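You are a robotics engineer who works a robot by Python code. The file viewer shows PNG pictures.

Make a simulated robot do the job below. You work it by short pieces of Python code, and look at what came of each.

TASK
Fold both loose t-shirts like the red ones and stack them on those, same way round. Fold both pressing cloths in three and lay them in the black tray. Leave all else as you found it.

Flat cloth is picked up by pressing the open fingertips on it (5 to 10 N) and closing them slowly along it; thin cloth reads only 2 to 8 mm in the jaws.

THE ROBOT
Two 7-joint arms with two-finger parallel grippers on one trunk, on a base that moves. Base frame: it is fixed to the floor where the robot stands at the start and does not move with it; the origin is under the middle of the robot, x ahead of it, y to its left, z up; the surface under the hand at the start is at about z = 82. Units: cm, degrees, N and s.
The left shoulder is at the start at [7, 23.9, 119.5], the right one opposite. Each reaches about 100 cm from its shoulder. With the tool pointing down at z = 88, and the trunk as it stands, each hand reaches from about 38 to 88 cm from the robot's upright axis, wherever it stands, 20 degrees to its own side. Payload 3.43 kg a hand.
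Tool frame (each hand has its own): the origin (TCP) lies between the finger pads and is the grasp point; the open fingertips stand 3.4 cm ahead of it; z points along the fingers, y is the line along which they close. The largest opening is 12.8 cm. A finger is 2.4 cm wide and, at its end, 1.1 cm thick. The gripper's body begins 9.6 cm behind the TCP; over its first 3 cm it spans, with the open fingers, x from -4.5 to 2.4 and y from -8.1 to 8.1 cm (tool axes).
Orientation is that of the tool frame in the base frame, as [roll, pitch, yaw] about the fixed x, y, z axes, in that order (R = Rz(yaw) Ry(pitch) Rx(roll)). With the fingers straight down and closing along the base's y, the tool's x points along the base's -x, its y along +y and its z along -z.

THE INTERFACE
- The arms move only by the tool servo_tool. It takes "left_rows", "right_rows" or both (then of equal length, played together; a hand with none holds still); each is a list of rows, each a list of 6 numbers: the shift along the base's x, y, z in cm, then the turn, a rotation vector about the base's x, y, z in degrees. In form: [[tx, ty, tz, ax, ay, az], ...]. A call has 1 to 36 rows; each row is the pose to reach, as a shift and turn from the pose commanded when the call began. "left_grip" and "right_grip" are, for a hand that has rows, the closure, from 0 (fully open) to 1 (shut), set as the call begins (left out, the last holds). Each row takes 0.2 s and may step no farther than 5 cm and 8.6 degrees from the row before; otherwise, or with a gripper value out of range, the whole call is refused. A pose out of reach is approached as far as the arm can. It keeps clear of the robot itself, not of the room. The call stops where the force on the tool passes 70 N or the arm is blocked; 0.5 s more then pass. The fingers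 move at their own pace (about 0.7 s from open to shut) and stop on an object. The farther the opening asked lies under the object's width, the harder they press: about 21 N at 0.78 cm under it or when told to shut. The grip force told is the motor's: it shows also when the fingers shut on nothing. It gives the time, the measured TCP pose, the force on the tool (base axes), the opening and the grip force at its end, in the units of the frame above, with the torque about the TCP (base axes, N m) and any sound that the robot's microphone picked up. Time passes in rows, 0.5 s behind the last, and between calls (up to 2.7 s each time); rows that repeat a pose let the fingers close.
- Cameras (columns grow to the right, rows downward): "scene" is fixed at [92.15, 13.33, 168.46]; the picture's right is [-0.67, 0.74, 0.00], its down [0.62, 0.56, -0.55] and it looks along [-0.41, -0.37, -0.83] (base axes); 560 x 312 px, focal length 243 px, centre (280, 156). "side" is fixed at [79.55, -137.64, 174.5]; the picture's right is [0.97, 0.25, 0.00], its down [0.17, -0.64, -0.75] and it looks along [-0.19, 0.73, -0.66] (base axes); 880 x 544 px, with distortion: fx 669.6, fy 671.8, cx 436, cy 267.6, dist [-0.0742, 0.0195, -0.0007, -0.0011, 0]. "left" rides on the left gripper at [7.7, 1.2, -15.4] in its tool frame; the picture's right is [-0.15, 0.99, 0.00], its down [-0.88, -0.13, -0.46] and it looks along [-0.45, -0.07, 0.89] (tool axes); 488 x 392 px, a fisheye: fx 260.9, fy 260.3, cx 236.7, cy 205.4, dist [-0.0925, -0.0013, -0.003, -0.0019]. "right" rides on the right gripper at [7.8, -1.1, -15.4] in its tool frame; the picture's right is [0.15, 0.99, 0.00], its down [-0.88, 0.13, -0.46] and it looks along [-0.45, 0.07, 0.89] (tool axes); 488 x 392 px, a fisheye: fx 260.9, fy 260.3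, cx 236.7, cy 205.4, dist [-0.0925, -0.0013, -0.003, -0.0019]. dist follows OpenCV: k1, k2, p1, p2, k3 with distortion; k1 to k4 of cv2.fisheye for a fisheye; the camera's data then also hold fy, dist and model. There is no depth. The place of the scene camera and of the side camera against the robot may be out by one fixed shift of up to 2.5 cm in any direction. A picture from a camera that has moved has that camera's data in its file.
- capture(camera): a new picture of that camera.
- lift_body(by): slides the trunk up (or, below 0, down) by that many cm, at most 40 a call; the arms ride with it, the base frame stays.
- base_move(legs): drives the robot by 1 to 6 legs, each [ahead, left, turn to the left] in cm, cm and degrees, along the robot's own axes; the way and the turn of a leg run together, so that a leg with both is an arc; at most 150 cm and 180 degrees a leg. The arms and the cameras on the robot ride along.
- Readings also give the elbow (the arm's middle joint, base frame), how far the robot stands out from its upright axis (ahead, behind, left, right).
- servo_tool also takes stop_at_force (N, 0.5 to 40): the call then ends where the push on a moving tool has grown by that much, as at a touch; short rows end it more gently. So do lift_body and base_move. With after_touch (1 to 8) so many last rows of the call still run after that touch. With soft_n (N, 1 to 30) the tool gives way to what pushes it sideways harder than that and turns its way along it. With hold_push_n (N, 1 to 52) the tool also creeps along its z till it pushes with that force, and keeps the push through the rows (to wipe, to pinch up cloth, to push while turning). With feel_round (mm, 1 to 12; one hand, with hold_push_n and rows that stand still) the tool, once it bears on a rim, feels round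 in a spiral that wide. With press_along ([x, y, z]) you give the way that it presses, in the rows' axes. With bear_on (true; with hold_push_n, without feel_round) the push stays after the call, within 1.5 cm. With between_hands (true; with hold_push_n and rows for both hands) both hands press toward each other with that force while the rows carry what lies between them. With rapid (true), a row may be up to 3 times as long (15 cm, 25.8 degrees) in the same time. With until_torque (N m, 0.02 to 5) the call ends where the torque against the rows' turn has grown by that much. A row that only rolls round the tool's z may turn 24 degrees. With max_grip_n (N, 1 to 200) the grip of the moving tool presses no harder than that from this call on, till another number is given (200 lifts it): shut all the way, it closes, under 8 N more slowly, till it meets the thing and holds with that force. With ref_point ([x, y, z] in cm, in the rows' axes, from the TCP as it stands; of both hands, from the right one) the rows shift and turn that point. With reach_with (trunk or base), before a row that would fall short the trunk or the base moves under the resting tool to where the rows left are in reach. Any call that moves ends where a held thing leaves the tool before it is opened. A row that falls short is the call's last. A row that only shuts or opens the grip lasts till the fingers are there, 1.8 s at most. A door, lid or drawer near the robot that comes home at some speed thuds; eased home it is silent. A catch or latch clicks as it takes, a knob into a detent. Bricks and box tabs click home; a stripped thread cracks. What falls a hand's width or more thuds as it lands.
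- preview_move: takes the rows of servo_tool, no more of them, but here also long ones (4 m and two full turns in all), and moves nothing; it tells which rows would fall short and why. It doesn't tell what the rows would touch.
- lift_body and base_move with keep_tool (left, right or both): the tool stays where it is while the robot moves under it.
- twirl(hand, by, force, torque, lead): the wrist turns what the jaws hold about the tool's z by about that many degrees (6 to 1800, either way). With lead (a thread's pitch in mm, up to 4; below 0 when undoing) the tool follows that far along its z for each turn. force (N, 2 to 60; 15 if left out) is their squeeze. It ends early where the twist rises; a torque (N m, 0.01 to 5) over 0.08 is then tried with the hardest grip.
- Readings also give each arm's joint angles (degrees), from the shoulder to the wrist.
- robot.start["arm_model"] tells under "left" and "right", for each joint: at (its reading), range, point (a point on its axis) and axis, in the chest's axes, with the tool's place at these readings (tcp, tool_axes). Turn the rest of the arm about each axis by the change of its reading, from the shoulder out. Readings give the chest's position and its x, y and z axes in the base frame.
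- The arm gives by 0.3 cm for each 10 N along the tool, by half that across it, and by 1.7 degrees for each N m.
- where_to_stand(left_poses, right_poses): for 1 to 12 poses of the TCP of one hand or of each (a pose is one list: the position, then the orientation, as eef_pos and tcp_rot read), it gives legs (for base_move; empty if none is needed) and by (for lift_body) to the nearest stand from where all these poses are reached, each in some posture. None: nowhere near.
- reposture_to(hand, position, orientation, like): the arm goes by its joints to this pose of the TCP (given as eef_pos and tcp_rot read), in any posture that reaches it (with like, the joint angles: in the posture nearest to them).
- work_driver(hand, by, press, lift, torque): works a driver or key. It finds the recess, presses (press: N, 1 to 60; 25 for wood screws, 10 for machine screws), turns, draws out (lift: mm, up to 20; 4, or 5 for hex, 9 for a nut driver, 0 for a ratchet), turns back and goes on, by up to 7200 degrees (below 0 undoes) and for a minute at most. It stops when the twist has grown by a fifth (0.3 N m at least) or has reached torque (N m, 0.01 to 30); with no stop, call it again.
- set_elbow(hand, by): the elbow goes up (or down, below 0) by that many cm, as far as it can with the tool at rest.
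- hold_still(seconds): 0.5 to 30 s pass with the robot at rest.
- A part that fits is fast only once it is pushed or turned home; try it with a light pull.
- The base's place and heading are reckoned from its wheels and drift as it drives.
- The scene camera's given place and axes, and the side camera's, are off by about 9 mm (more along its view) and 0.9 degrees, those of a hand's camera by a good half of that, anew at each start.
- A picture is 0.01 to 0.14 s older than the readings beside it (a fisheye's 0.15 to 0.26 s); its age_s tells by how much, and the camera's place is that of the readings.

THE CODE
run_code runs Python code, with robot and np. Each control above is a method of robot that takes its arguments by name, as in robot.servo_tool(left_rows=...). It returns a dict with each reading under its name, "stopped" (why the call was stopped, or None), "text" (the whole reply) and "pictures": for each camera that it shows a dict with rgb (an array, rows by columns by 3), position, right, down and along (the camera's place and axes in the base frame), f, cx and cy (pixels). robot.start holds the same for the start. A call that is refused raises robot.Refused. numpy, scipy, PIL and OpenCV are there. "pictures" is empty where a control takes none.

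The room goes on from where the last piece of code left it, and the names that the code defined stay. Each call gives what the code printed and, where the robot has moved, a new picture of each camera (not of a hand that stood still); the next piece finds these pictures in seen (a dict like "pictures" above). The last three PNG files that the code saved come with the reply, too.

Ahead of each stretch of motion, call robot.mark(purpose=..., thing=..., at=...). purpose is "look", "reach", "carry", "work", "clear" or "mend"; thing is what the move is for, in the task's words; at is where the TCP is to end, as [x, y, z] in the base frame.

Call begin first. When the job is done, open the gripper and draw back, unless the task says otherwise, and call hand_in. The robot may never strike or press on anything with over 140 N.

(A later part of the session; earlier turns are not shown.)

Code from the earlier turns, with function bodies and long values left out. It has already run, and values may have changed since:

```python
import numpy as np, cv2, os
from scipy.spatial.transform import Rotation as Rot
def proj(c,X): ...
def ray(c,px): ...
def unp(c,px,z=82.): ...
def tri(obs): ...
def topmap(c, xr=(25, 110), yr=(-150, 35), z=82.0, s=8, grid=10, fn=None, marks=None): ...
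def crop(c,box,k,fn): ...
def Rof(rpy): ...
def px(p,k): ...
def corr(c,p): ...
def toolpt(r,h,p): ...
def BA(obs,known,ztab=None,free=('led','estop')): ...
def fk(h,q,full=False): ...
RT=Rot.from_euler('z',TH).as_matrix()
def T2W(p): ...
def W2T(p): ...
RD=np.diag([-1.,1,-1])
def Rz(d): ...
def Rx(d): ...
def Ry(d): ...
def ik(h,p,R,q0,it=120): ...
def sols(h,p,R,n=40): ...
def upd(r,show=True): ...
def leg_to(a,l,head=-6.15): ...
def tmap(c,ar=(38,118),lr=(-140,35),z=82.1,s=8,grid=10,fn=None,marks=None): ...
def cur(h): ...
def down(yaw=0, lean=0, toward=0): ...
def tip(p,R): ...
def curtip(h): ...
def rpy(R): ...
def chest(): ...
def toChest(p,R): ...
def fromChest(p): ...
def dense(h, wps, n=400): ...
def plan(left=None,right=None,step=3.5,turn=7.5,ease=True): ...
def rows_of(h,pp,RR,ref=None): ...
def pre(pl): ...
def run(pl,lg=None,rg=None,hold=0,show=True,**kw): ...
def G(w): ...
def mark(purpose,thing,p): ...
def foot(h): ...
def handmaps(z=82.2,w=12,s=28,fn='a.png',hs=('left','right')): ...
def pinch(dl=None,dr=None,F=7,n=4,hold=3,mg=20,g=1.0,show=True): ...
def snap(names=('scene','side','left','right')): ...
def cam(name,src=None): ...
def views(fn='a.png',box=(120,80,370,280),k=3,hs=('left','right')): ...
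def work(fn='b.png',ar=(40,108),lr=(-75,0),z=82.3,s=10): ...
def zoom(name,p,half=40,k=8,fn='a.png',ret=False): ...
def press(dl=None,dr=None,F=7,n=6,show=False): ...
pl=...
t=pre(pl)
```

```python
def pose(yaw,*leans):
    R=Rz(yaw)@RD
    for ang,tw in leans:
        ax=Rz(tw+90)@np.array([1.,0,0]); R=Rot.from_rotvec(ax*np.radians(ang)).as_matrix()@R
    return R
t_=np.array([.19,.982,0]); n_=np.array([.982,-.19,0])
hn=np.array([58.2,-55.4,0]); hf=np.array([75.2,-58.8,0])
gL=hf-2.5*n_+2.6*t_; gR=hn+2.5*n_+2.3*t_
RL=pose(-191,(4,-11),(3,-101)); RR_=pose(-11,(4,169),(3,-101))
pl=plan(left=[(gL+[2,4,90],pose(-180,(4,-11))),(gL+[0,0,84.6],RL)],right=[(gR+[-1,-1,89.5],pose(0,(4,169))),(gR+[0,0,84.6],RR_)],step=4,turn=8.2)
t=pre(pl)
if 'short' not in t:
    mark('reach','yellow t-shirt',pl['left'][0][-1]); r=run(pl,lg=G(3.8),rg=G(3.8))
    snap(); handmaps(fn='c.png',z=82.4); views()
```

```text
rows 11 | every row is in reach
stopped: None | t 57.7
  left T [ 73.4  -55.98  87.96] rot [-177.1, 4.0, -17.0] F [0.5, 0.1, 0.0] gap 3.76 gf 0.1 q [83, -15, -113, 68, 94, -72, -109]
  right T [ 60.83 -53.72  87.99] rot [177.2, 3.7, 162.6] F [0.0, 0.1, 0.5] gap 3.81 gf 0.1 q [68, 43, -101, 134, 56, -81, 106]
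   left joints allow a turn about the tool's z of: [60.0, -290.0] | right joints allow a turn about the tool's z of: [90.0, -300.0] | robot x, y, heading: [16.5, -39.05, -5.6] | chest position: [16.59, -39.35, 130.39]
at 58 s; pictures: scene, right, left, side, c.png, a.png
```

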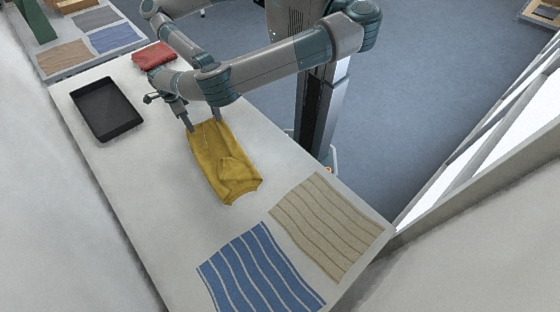

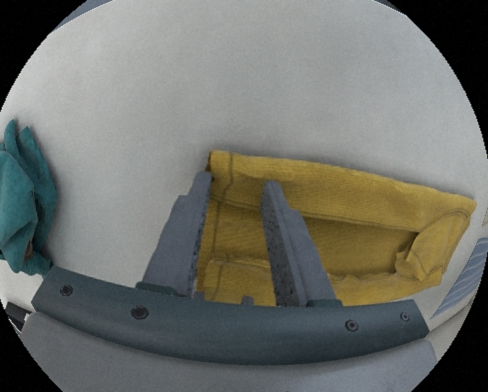

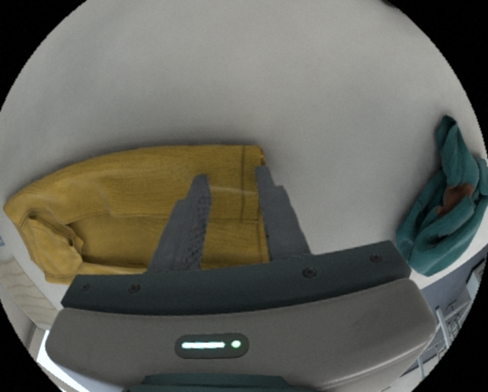

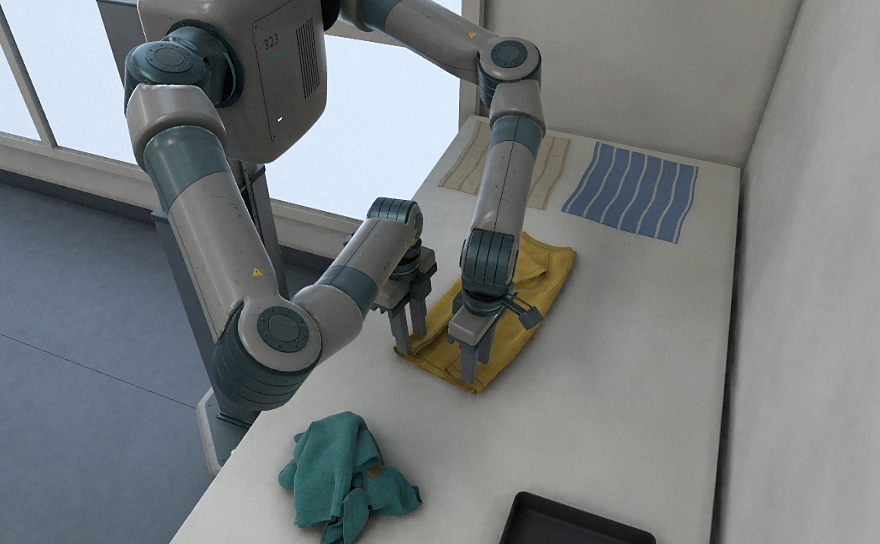

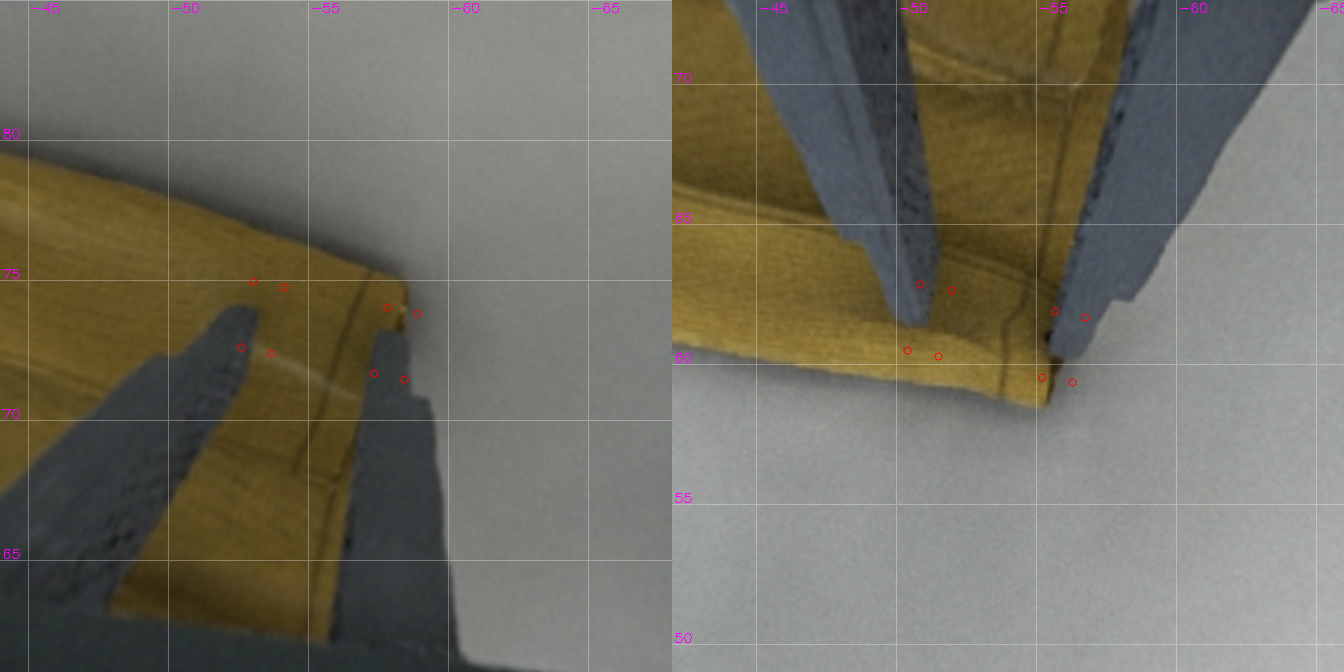

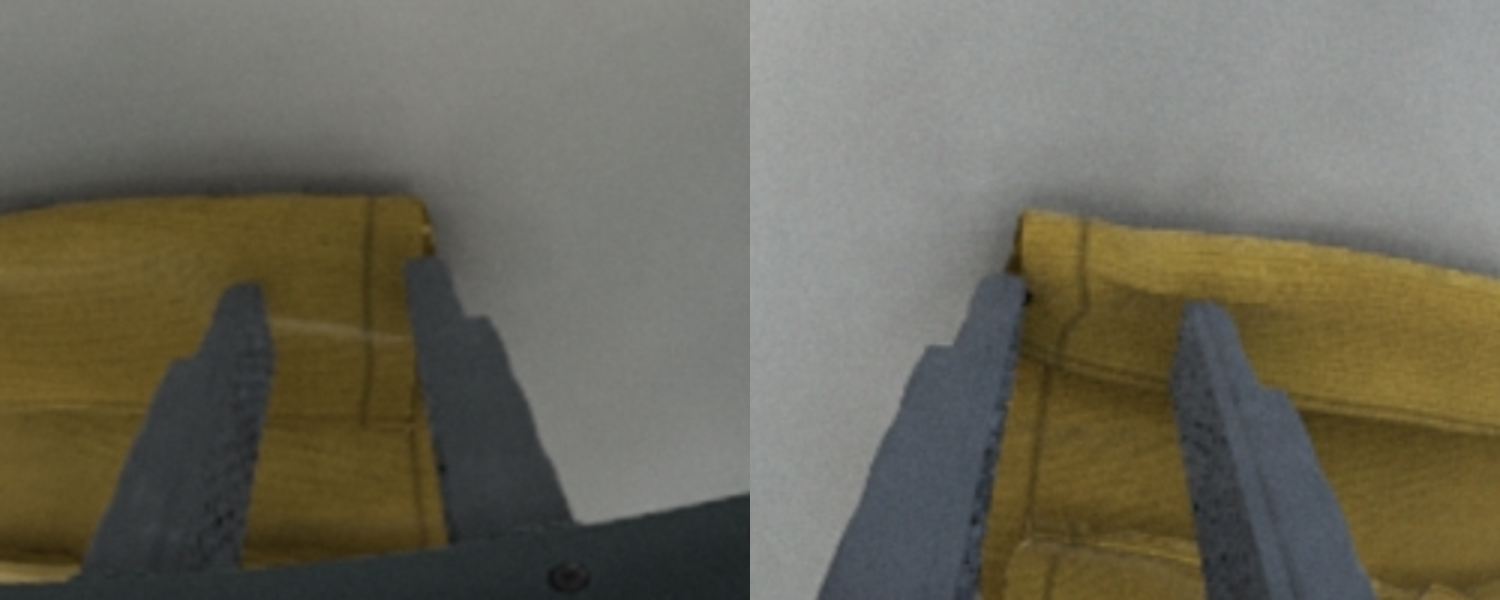

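```python
mark('reach','yellow t-shirt',[73.3,-55.8,86])
r=press((0,.05),(0.05,.25),n=11,show=True)
mark('work','yellow t-shirt',[73.5,-54.5,86])
r=pinch(1.4*t_,1.4*t_,n=3,hold=3,mg=200)
snap(); views(); work()
```

```text
stopped: None | t 60.1
  left T [ 73.29 -55.83  85.93] rot [-177.3, 3.8, -17.0] F [1.6, -0.1, 6.5] gap 3.76 gf 0.1 q [81, -15, -114, 66, 93, -71, -109]
  right T [ 60.98 -53.41  86.2 ] rot [177.2, 3.7, 162.7] F [-0.3, -0.3, 5.0] gap 3.83 gf 0.6 q [66, 42, -102, 132, 54, -80, 106]
   left joints allow a turn about the tool's z of: [60.0, -280.0] | right joints allow a turn about the tool's z of: [100.0, -300.0] | robot x, y, heading: [16.5, -39.06, -5.6] | chest position: [16.49, -39.34, 130.41]
stopped: None | t 61.6
  left T [ 73.5  -54.53  85.94] rot [-177.2, 4.0, -17.0] F [-0.1, -2.3, 6.9] gap 0.73 gf 15.1 q [81, -13, -113, 68, 93, -71, -109]
  right T [ 61.24 -52.06  86.15] rot [177.0, 3.6, 162.8] F [-0.3, -0.5, 6.5] gap 0.46 gf 20.9 q [66, 40, -101, 131, 54, -81, 106]
   left joints allow a turn about the tool's z of: [60.0, -280.0] | right joints allow a turn about the tool's z of: [100.0, -300.0] | robot x, y, heading: [16.5, -39.06, -5.6] | chest position: [16.47, -39.36, 130.39]
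at 62 s; pictures: scene, right, left, side, a.png, b.png
```

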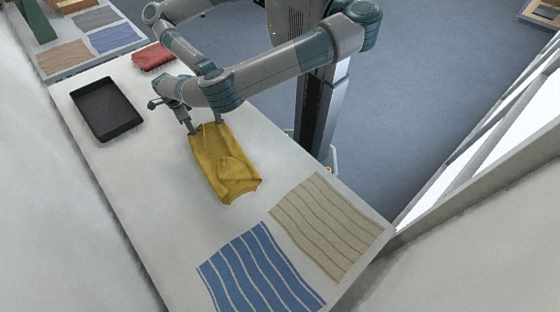

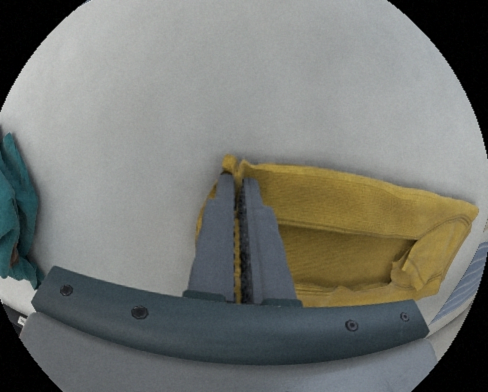

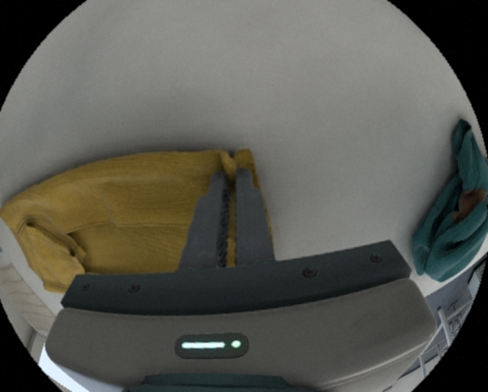

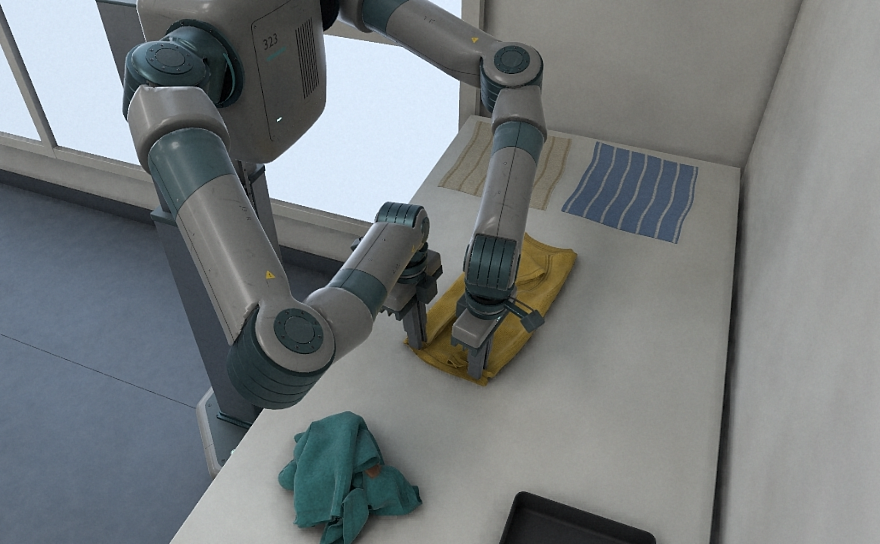

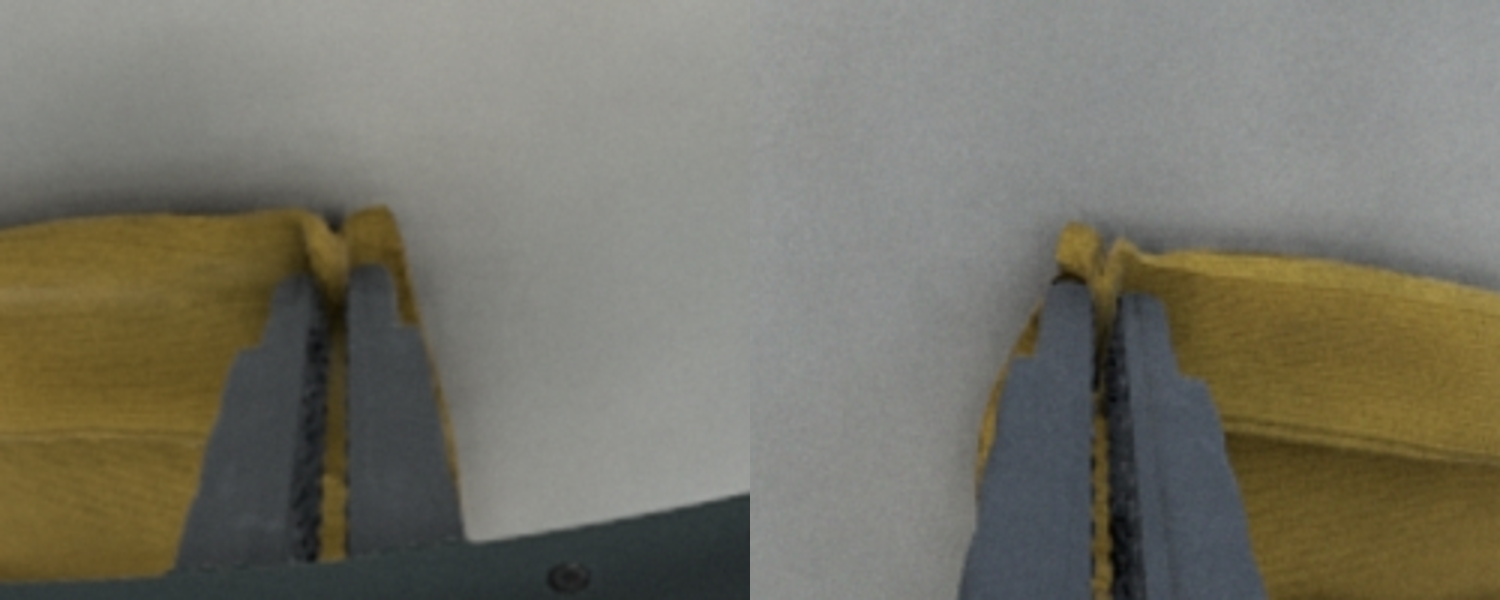

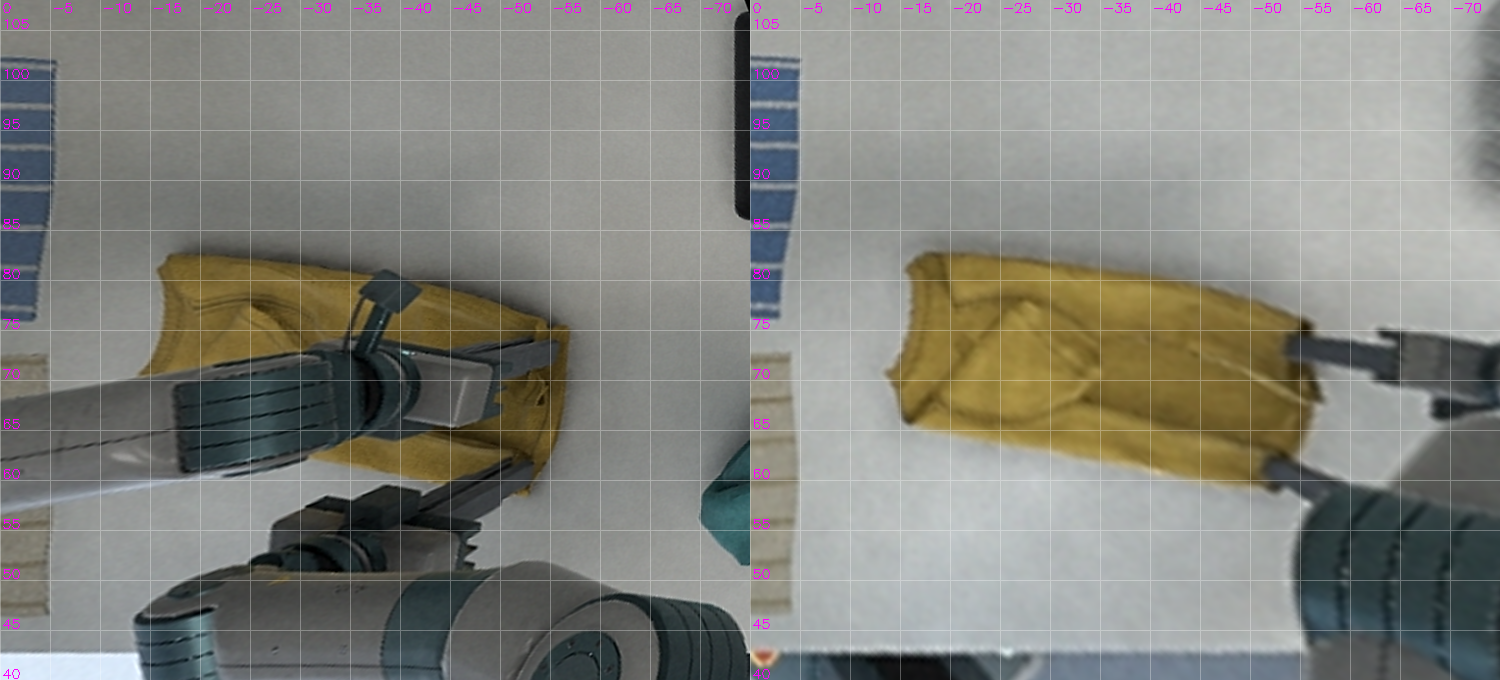

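```python
def arc(h,end,fr,hs,poses):
    p0,_=curtip(h); end=np.array(end,float)
    return [(np.r_[p0[:2]+(end[:2]-p0[:2])*f,p0[2]+z],R) for f,z,R in zip(fr,hs,poses)]
fr=[.24,.52,.78,1]; hs=[8.5,15.3,10.7,3.0]; ln=[8,18,27,32]
pl=plan(left=arc('left',[79.5,-21.0],fr,hs,[pose(y,(4,-11),(x,82)) for x,y in zip(ln,(-190,-189,-188,-187))]),
        right=arc('right',[67.2,-19.8],fr,hs,[pose(y,(4,169),(x,82)) for x,y in zip(ln,(-10,-9,-8,-7))]),step=3.0,turn=7)
t=pre(pl)
if 'short' not in t:
    mark('work','yellow t-shirt',pl['left'][0][-1]); r=run(pl)
    snap(); views(); work(); zoom('side',[72,-28,83.5],90,6,'c.png')
```

```text
rows 17 | right hand would fall short: row 16, 17, 18 (row 16: the arm would meet the robot's body; short by 2.5 cm and 1.0 degrees; no clear posture reaches the last pose from here; it does with the base 7.1 cm ahead and 7.1 to the left and the trunk moved by 15.0; it does with the tool turned by [15.0, -3.0, 1.0] degrees about the base axes; with reach_with the robot looks for a place from which the rows are in reach)
at 62 s; pictures: scene, side
```

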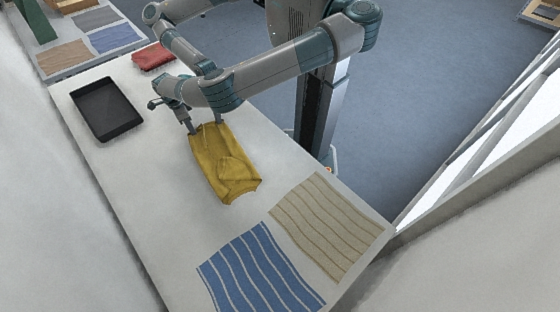

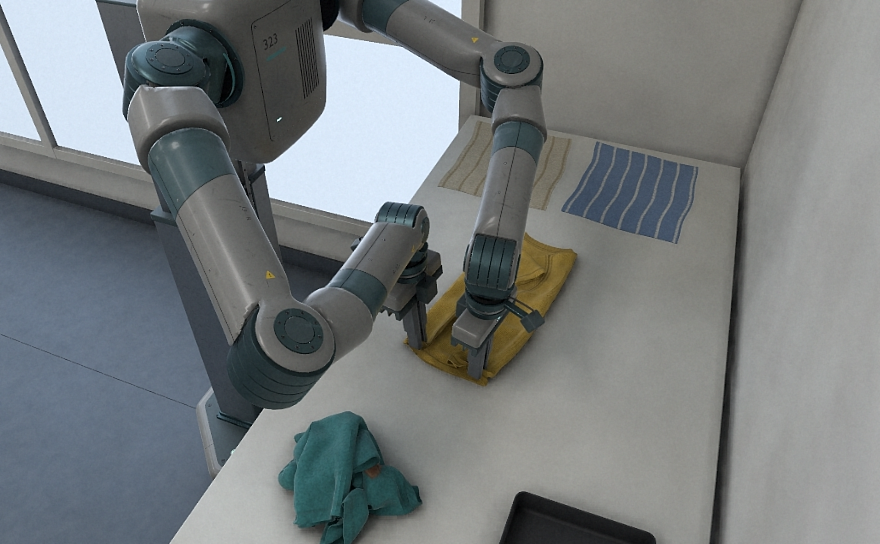

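```python
ln=[5,11,15,16]
pl=plan(left=arc('left',[79.5,-21.0],fr,hs,[pose(y,(4,-11),(x*1.5,82)) for x,y in zip(ln,(-190,-189,-188,-187))]),
        right=arc('right',[67.2,-19.8],fr,hs,[pose(y,(4,169),(x,82)) for x,y in zip(ln,(-10,-9,-8,-7))]),step=3.0,turn=7)
t=pre(pl)
if 'short' not in t:
    mark('work','yellow t-shirt',pl['left'][0][-1]); r=run(pl)
    snap(); views(); work(); zoom('side',[72,-28,83.5],90,6,'c.png')
```

```text
rows 17 | every row is in reach
stopped: None | t 66.3
  left T [ 80.   -19.52  88.33] rot [156.3, 3.9, -15.0] F [0.4, -0.4, 0.7] gap 0.68 gf 14.2 q [77, 40, -102, 90, 102, -58, -146]
  right T [ 67.08 -18.76  88.69] rot [-163.7, 3.6, 167.8] F [0.7, 0.1, 0.5] gap 0.4 gf 20.6 q [75, -17, -103, 75, 77, -95, 102]
   left joints allow a turn about the tool's z of: [20.0, -340.0] | right joints allow a turn about the tool's z of: [70.0, -270.0] | robot x, y, heading: [16.5, -39.05, -5.6] | chest position: [16.67, -38.91, 130.4]
at 66 s; pictures: scene, right, left, side, a.png, b.png, c.png
```

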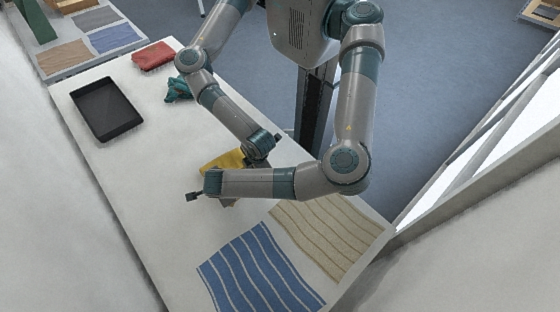

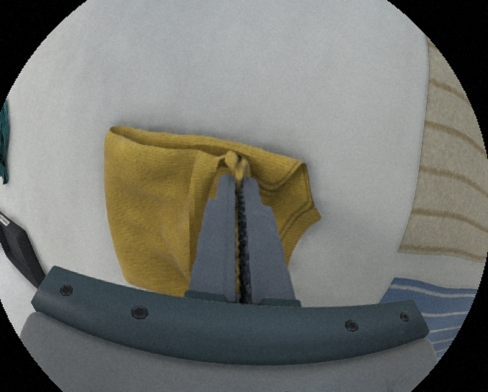

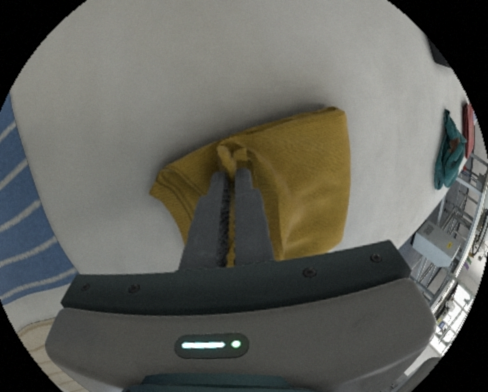

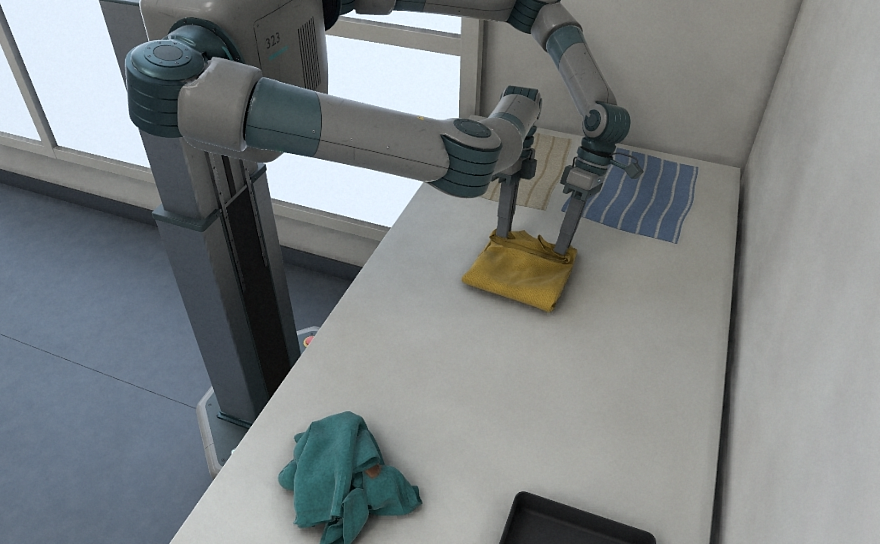

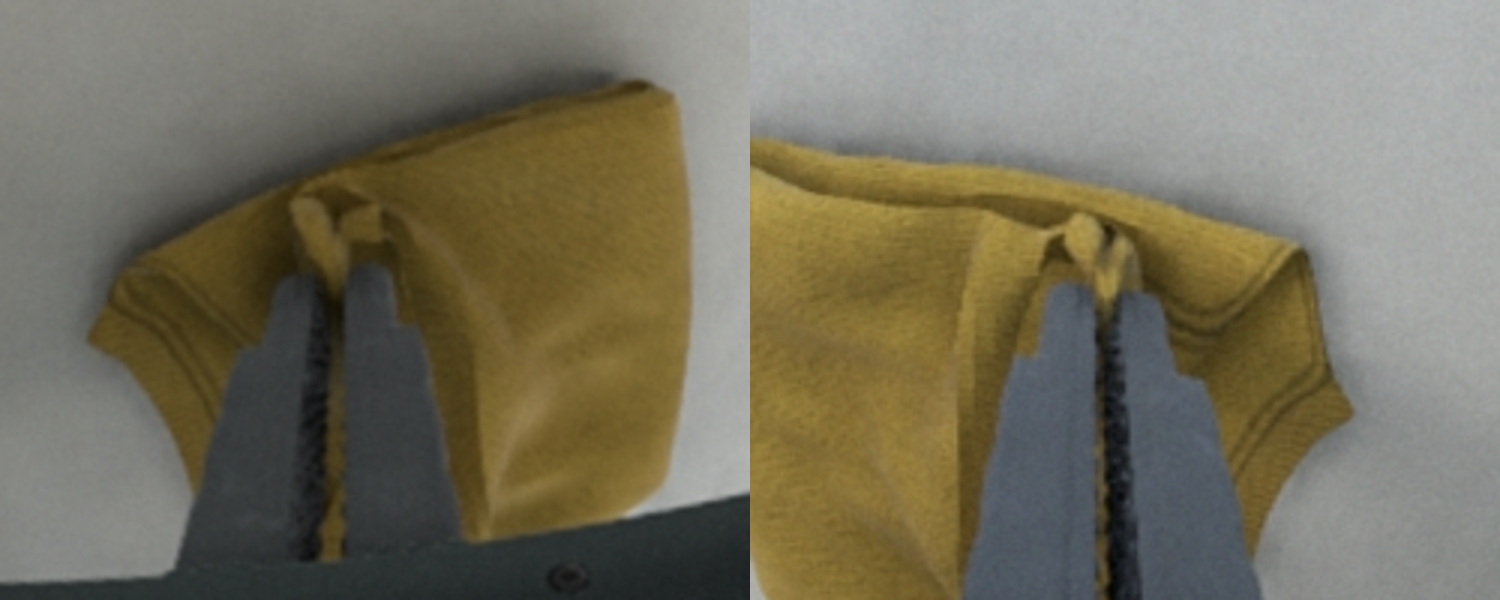

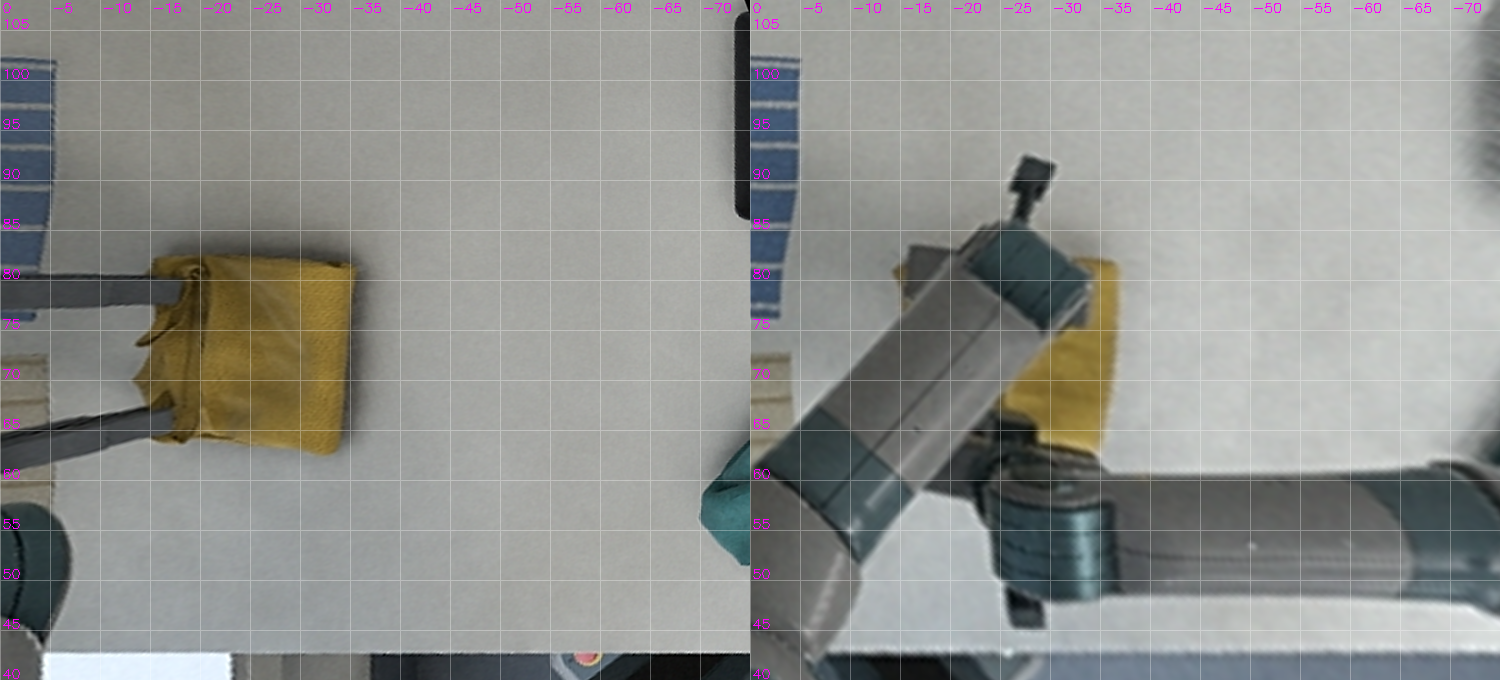

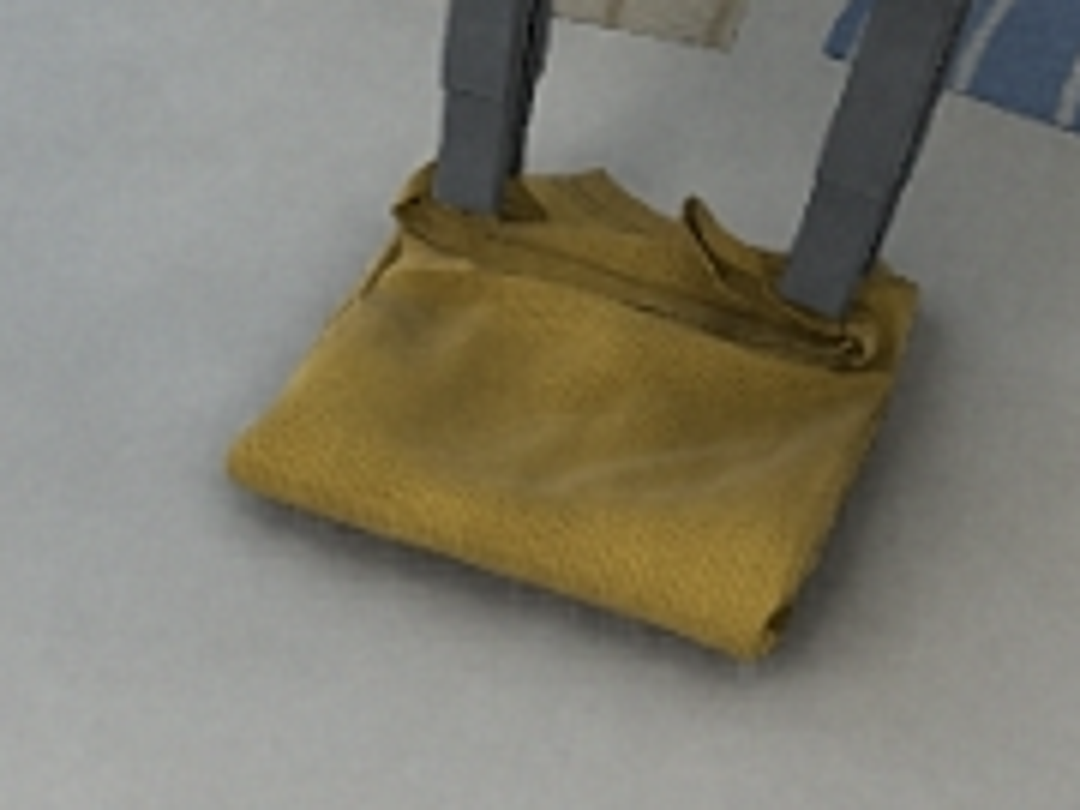

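```python
pl=plan(left=[([79.7,-19.6,85.3],pose(-187,(4,-11),(15,82))),([80.1,-16.5,84.5],pose(-187,(4,-11),(3,82))),([80.4,-14,84.6],pose(-187,(4,-11))),([80.2,-17,89.5],pose(-187,(4,-11))),([79,-32,90],pose(-185,(4,-11)))],
        right=[([67.4,-18.4,85.3],pose(-7,(4,169),(10,82))),([67.8,-15.3,84.6],pose(-7,(4,169),(2,82))),([68.1,-12.8,84.7],pose(-7,(4,169))),([67.6,-16,89.5],pose(-7,(4,169))),([65.8,-31,90],pose(-5,(4,169)))],step=2.8,turn=7)
t=pre(pl)
if 'short' not in t:
    mark('clear','yellow t-shirt',pl['left'][0][-1]); r=run(pl,lg=G(2.8),rg=G(2.8))
    snap(); handmaps(fn='a.png',w=22,s=16,z=83.5); work(); zoom('side',[72,-28,83.5],90,6,'c.png')
```

```text
rows 13 | every row is in reach
stopped: None | t 69.5
  left T [ 79.22 -32.09  93.4 ] rot [-179.4, 4.1, -11.1] F [0.1, -0.1, 0.1] gap 2.77 gf 0.0 q [89, 17, -109, 92, 92, -72, -112]
  right T [ 65.58 -31.01  93.41] rot [-179.7, 4.2, 168.8] F [0.3, 0.2, 0.0] gap 2.81 gf 0.0 q [78, 9, -99, 112, 71, -86, 111]
   left joints allow a turn about the tool's z of: [60.0, -280.0] | right joints allow a turn about the tool's z of: [70.0, -290.0] | robot x, y, heading: [16.5, -39.05, -5.6] | chest position: [16.69, -39.08, 130.46]
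at 70 s; pictures: scene, right, left, side, a.png, b.png, c.png
```

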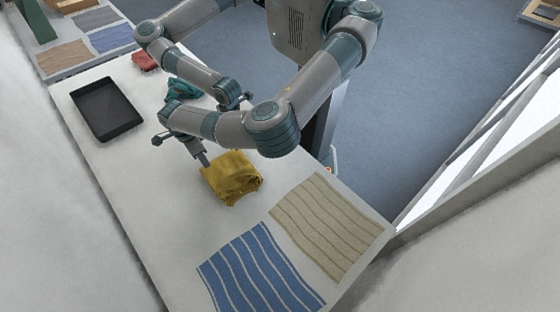

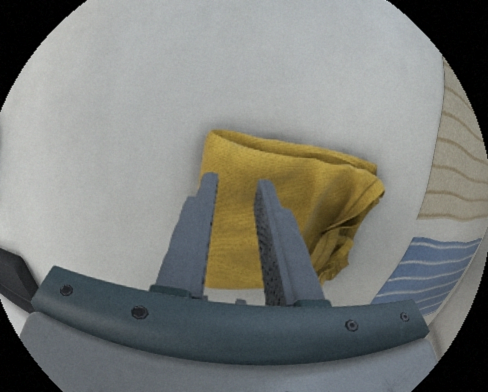

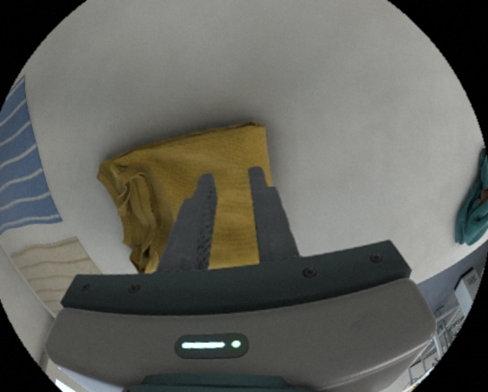

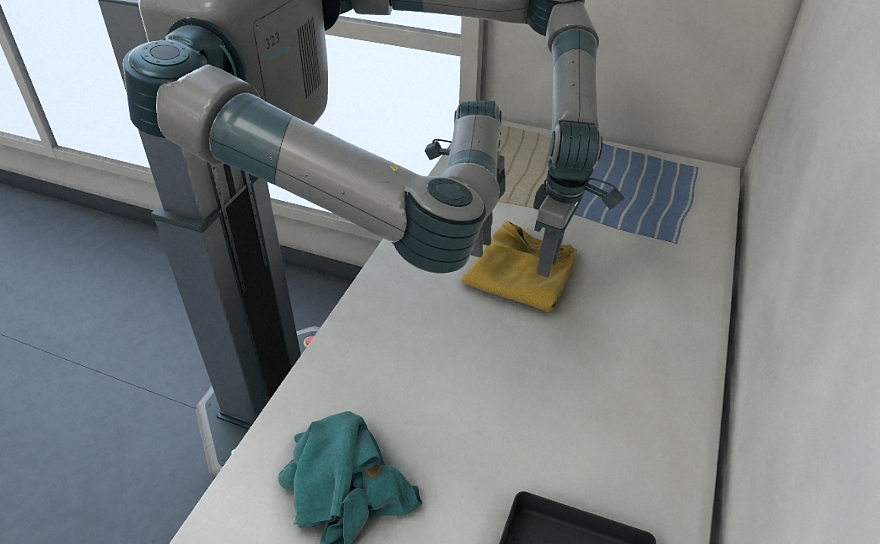

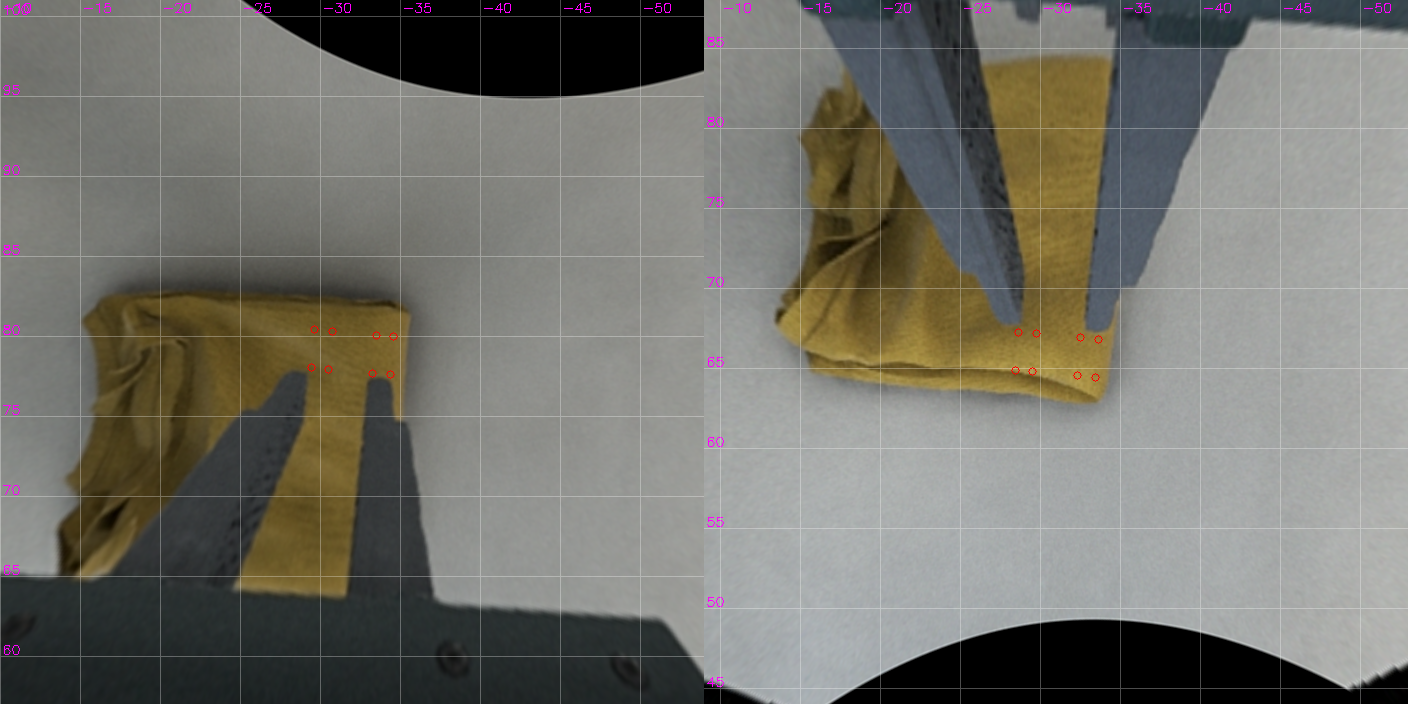

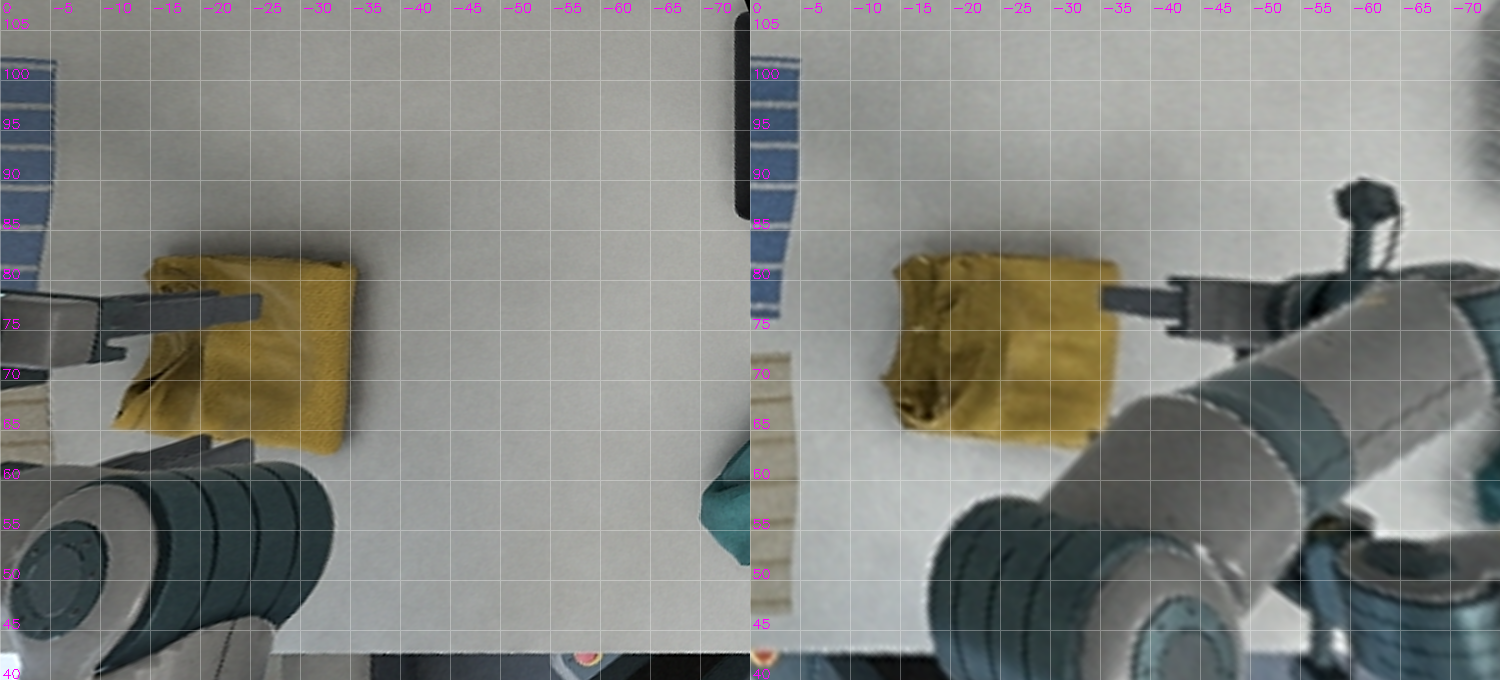

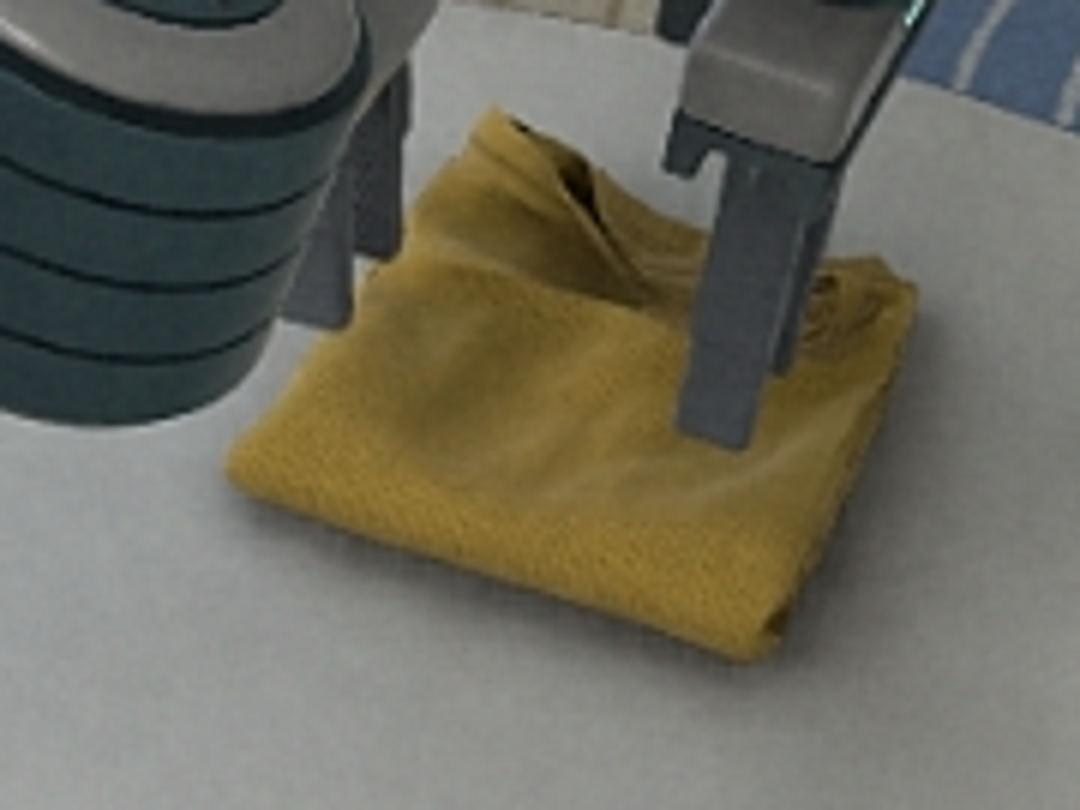

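```python
t_=np.array([.094,.996,0])
gL=np.array([78.8,-35.3,0])+1.6*t_; gR=np.array([66.0,-34.1,0])+1.6*t_
pl=plan(left=[(gL+[0,0,84.6],pose(-185.4,(3,-5),(3,-95)))],right=[(gR+[0,0,84.7],pose(-5.4,(3,175),(3,-95)))],step=2.5)
t=pre(pl)
if 'short' not in t:
    mark('reach','yellow t-shirt',pl['left'][0][-1]); r=run(pl,lg=G(4),rg=G(4),show=False)
    r=press((0,0),(0,0),F=5,n=9,show=True)
    snap(); views(); zoom('side',[72,-30,83.5],70,8,'c.png')
for p in [(203,17),(313,14)]: print(W2T(unp(cam('scene'),p,0)).round(0))
```

```text
rows 4 | every row is in reach
stopped: None | t 73.8
  left T [ 79.03 -33.84  86.58] rot [-177.1, 2.8, -11.3] F [0.3, -0.2, 1.6] gap 3.98 gf 0.1 q [83, 13, -112, 86, 86, -70, -110]
  right T [ 66.06 -32.6   86.75] rot [177.1, 2.7, 168.6] F [-0.1, 0.5, 1.5] gap 4.0 gf 0.0 q [72, 13, -102, 109, 64, -80, 107]
   left joints allow a turn about the tool's z of: [60.0, -280.0] | right joints allow a turn about the tool's z of: [90.0, -300.0] | robot x, y, heading: [16.5, -39.06, -5.6] | chest position: [16.66, -39.15, 130.46]
[ -55. -294.    0.]
[-169. -200.    0.]
at 74 s; pictures: scene, right, left, side, a.png, c.png
```

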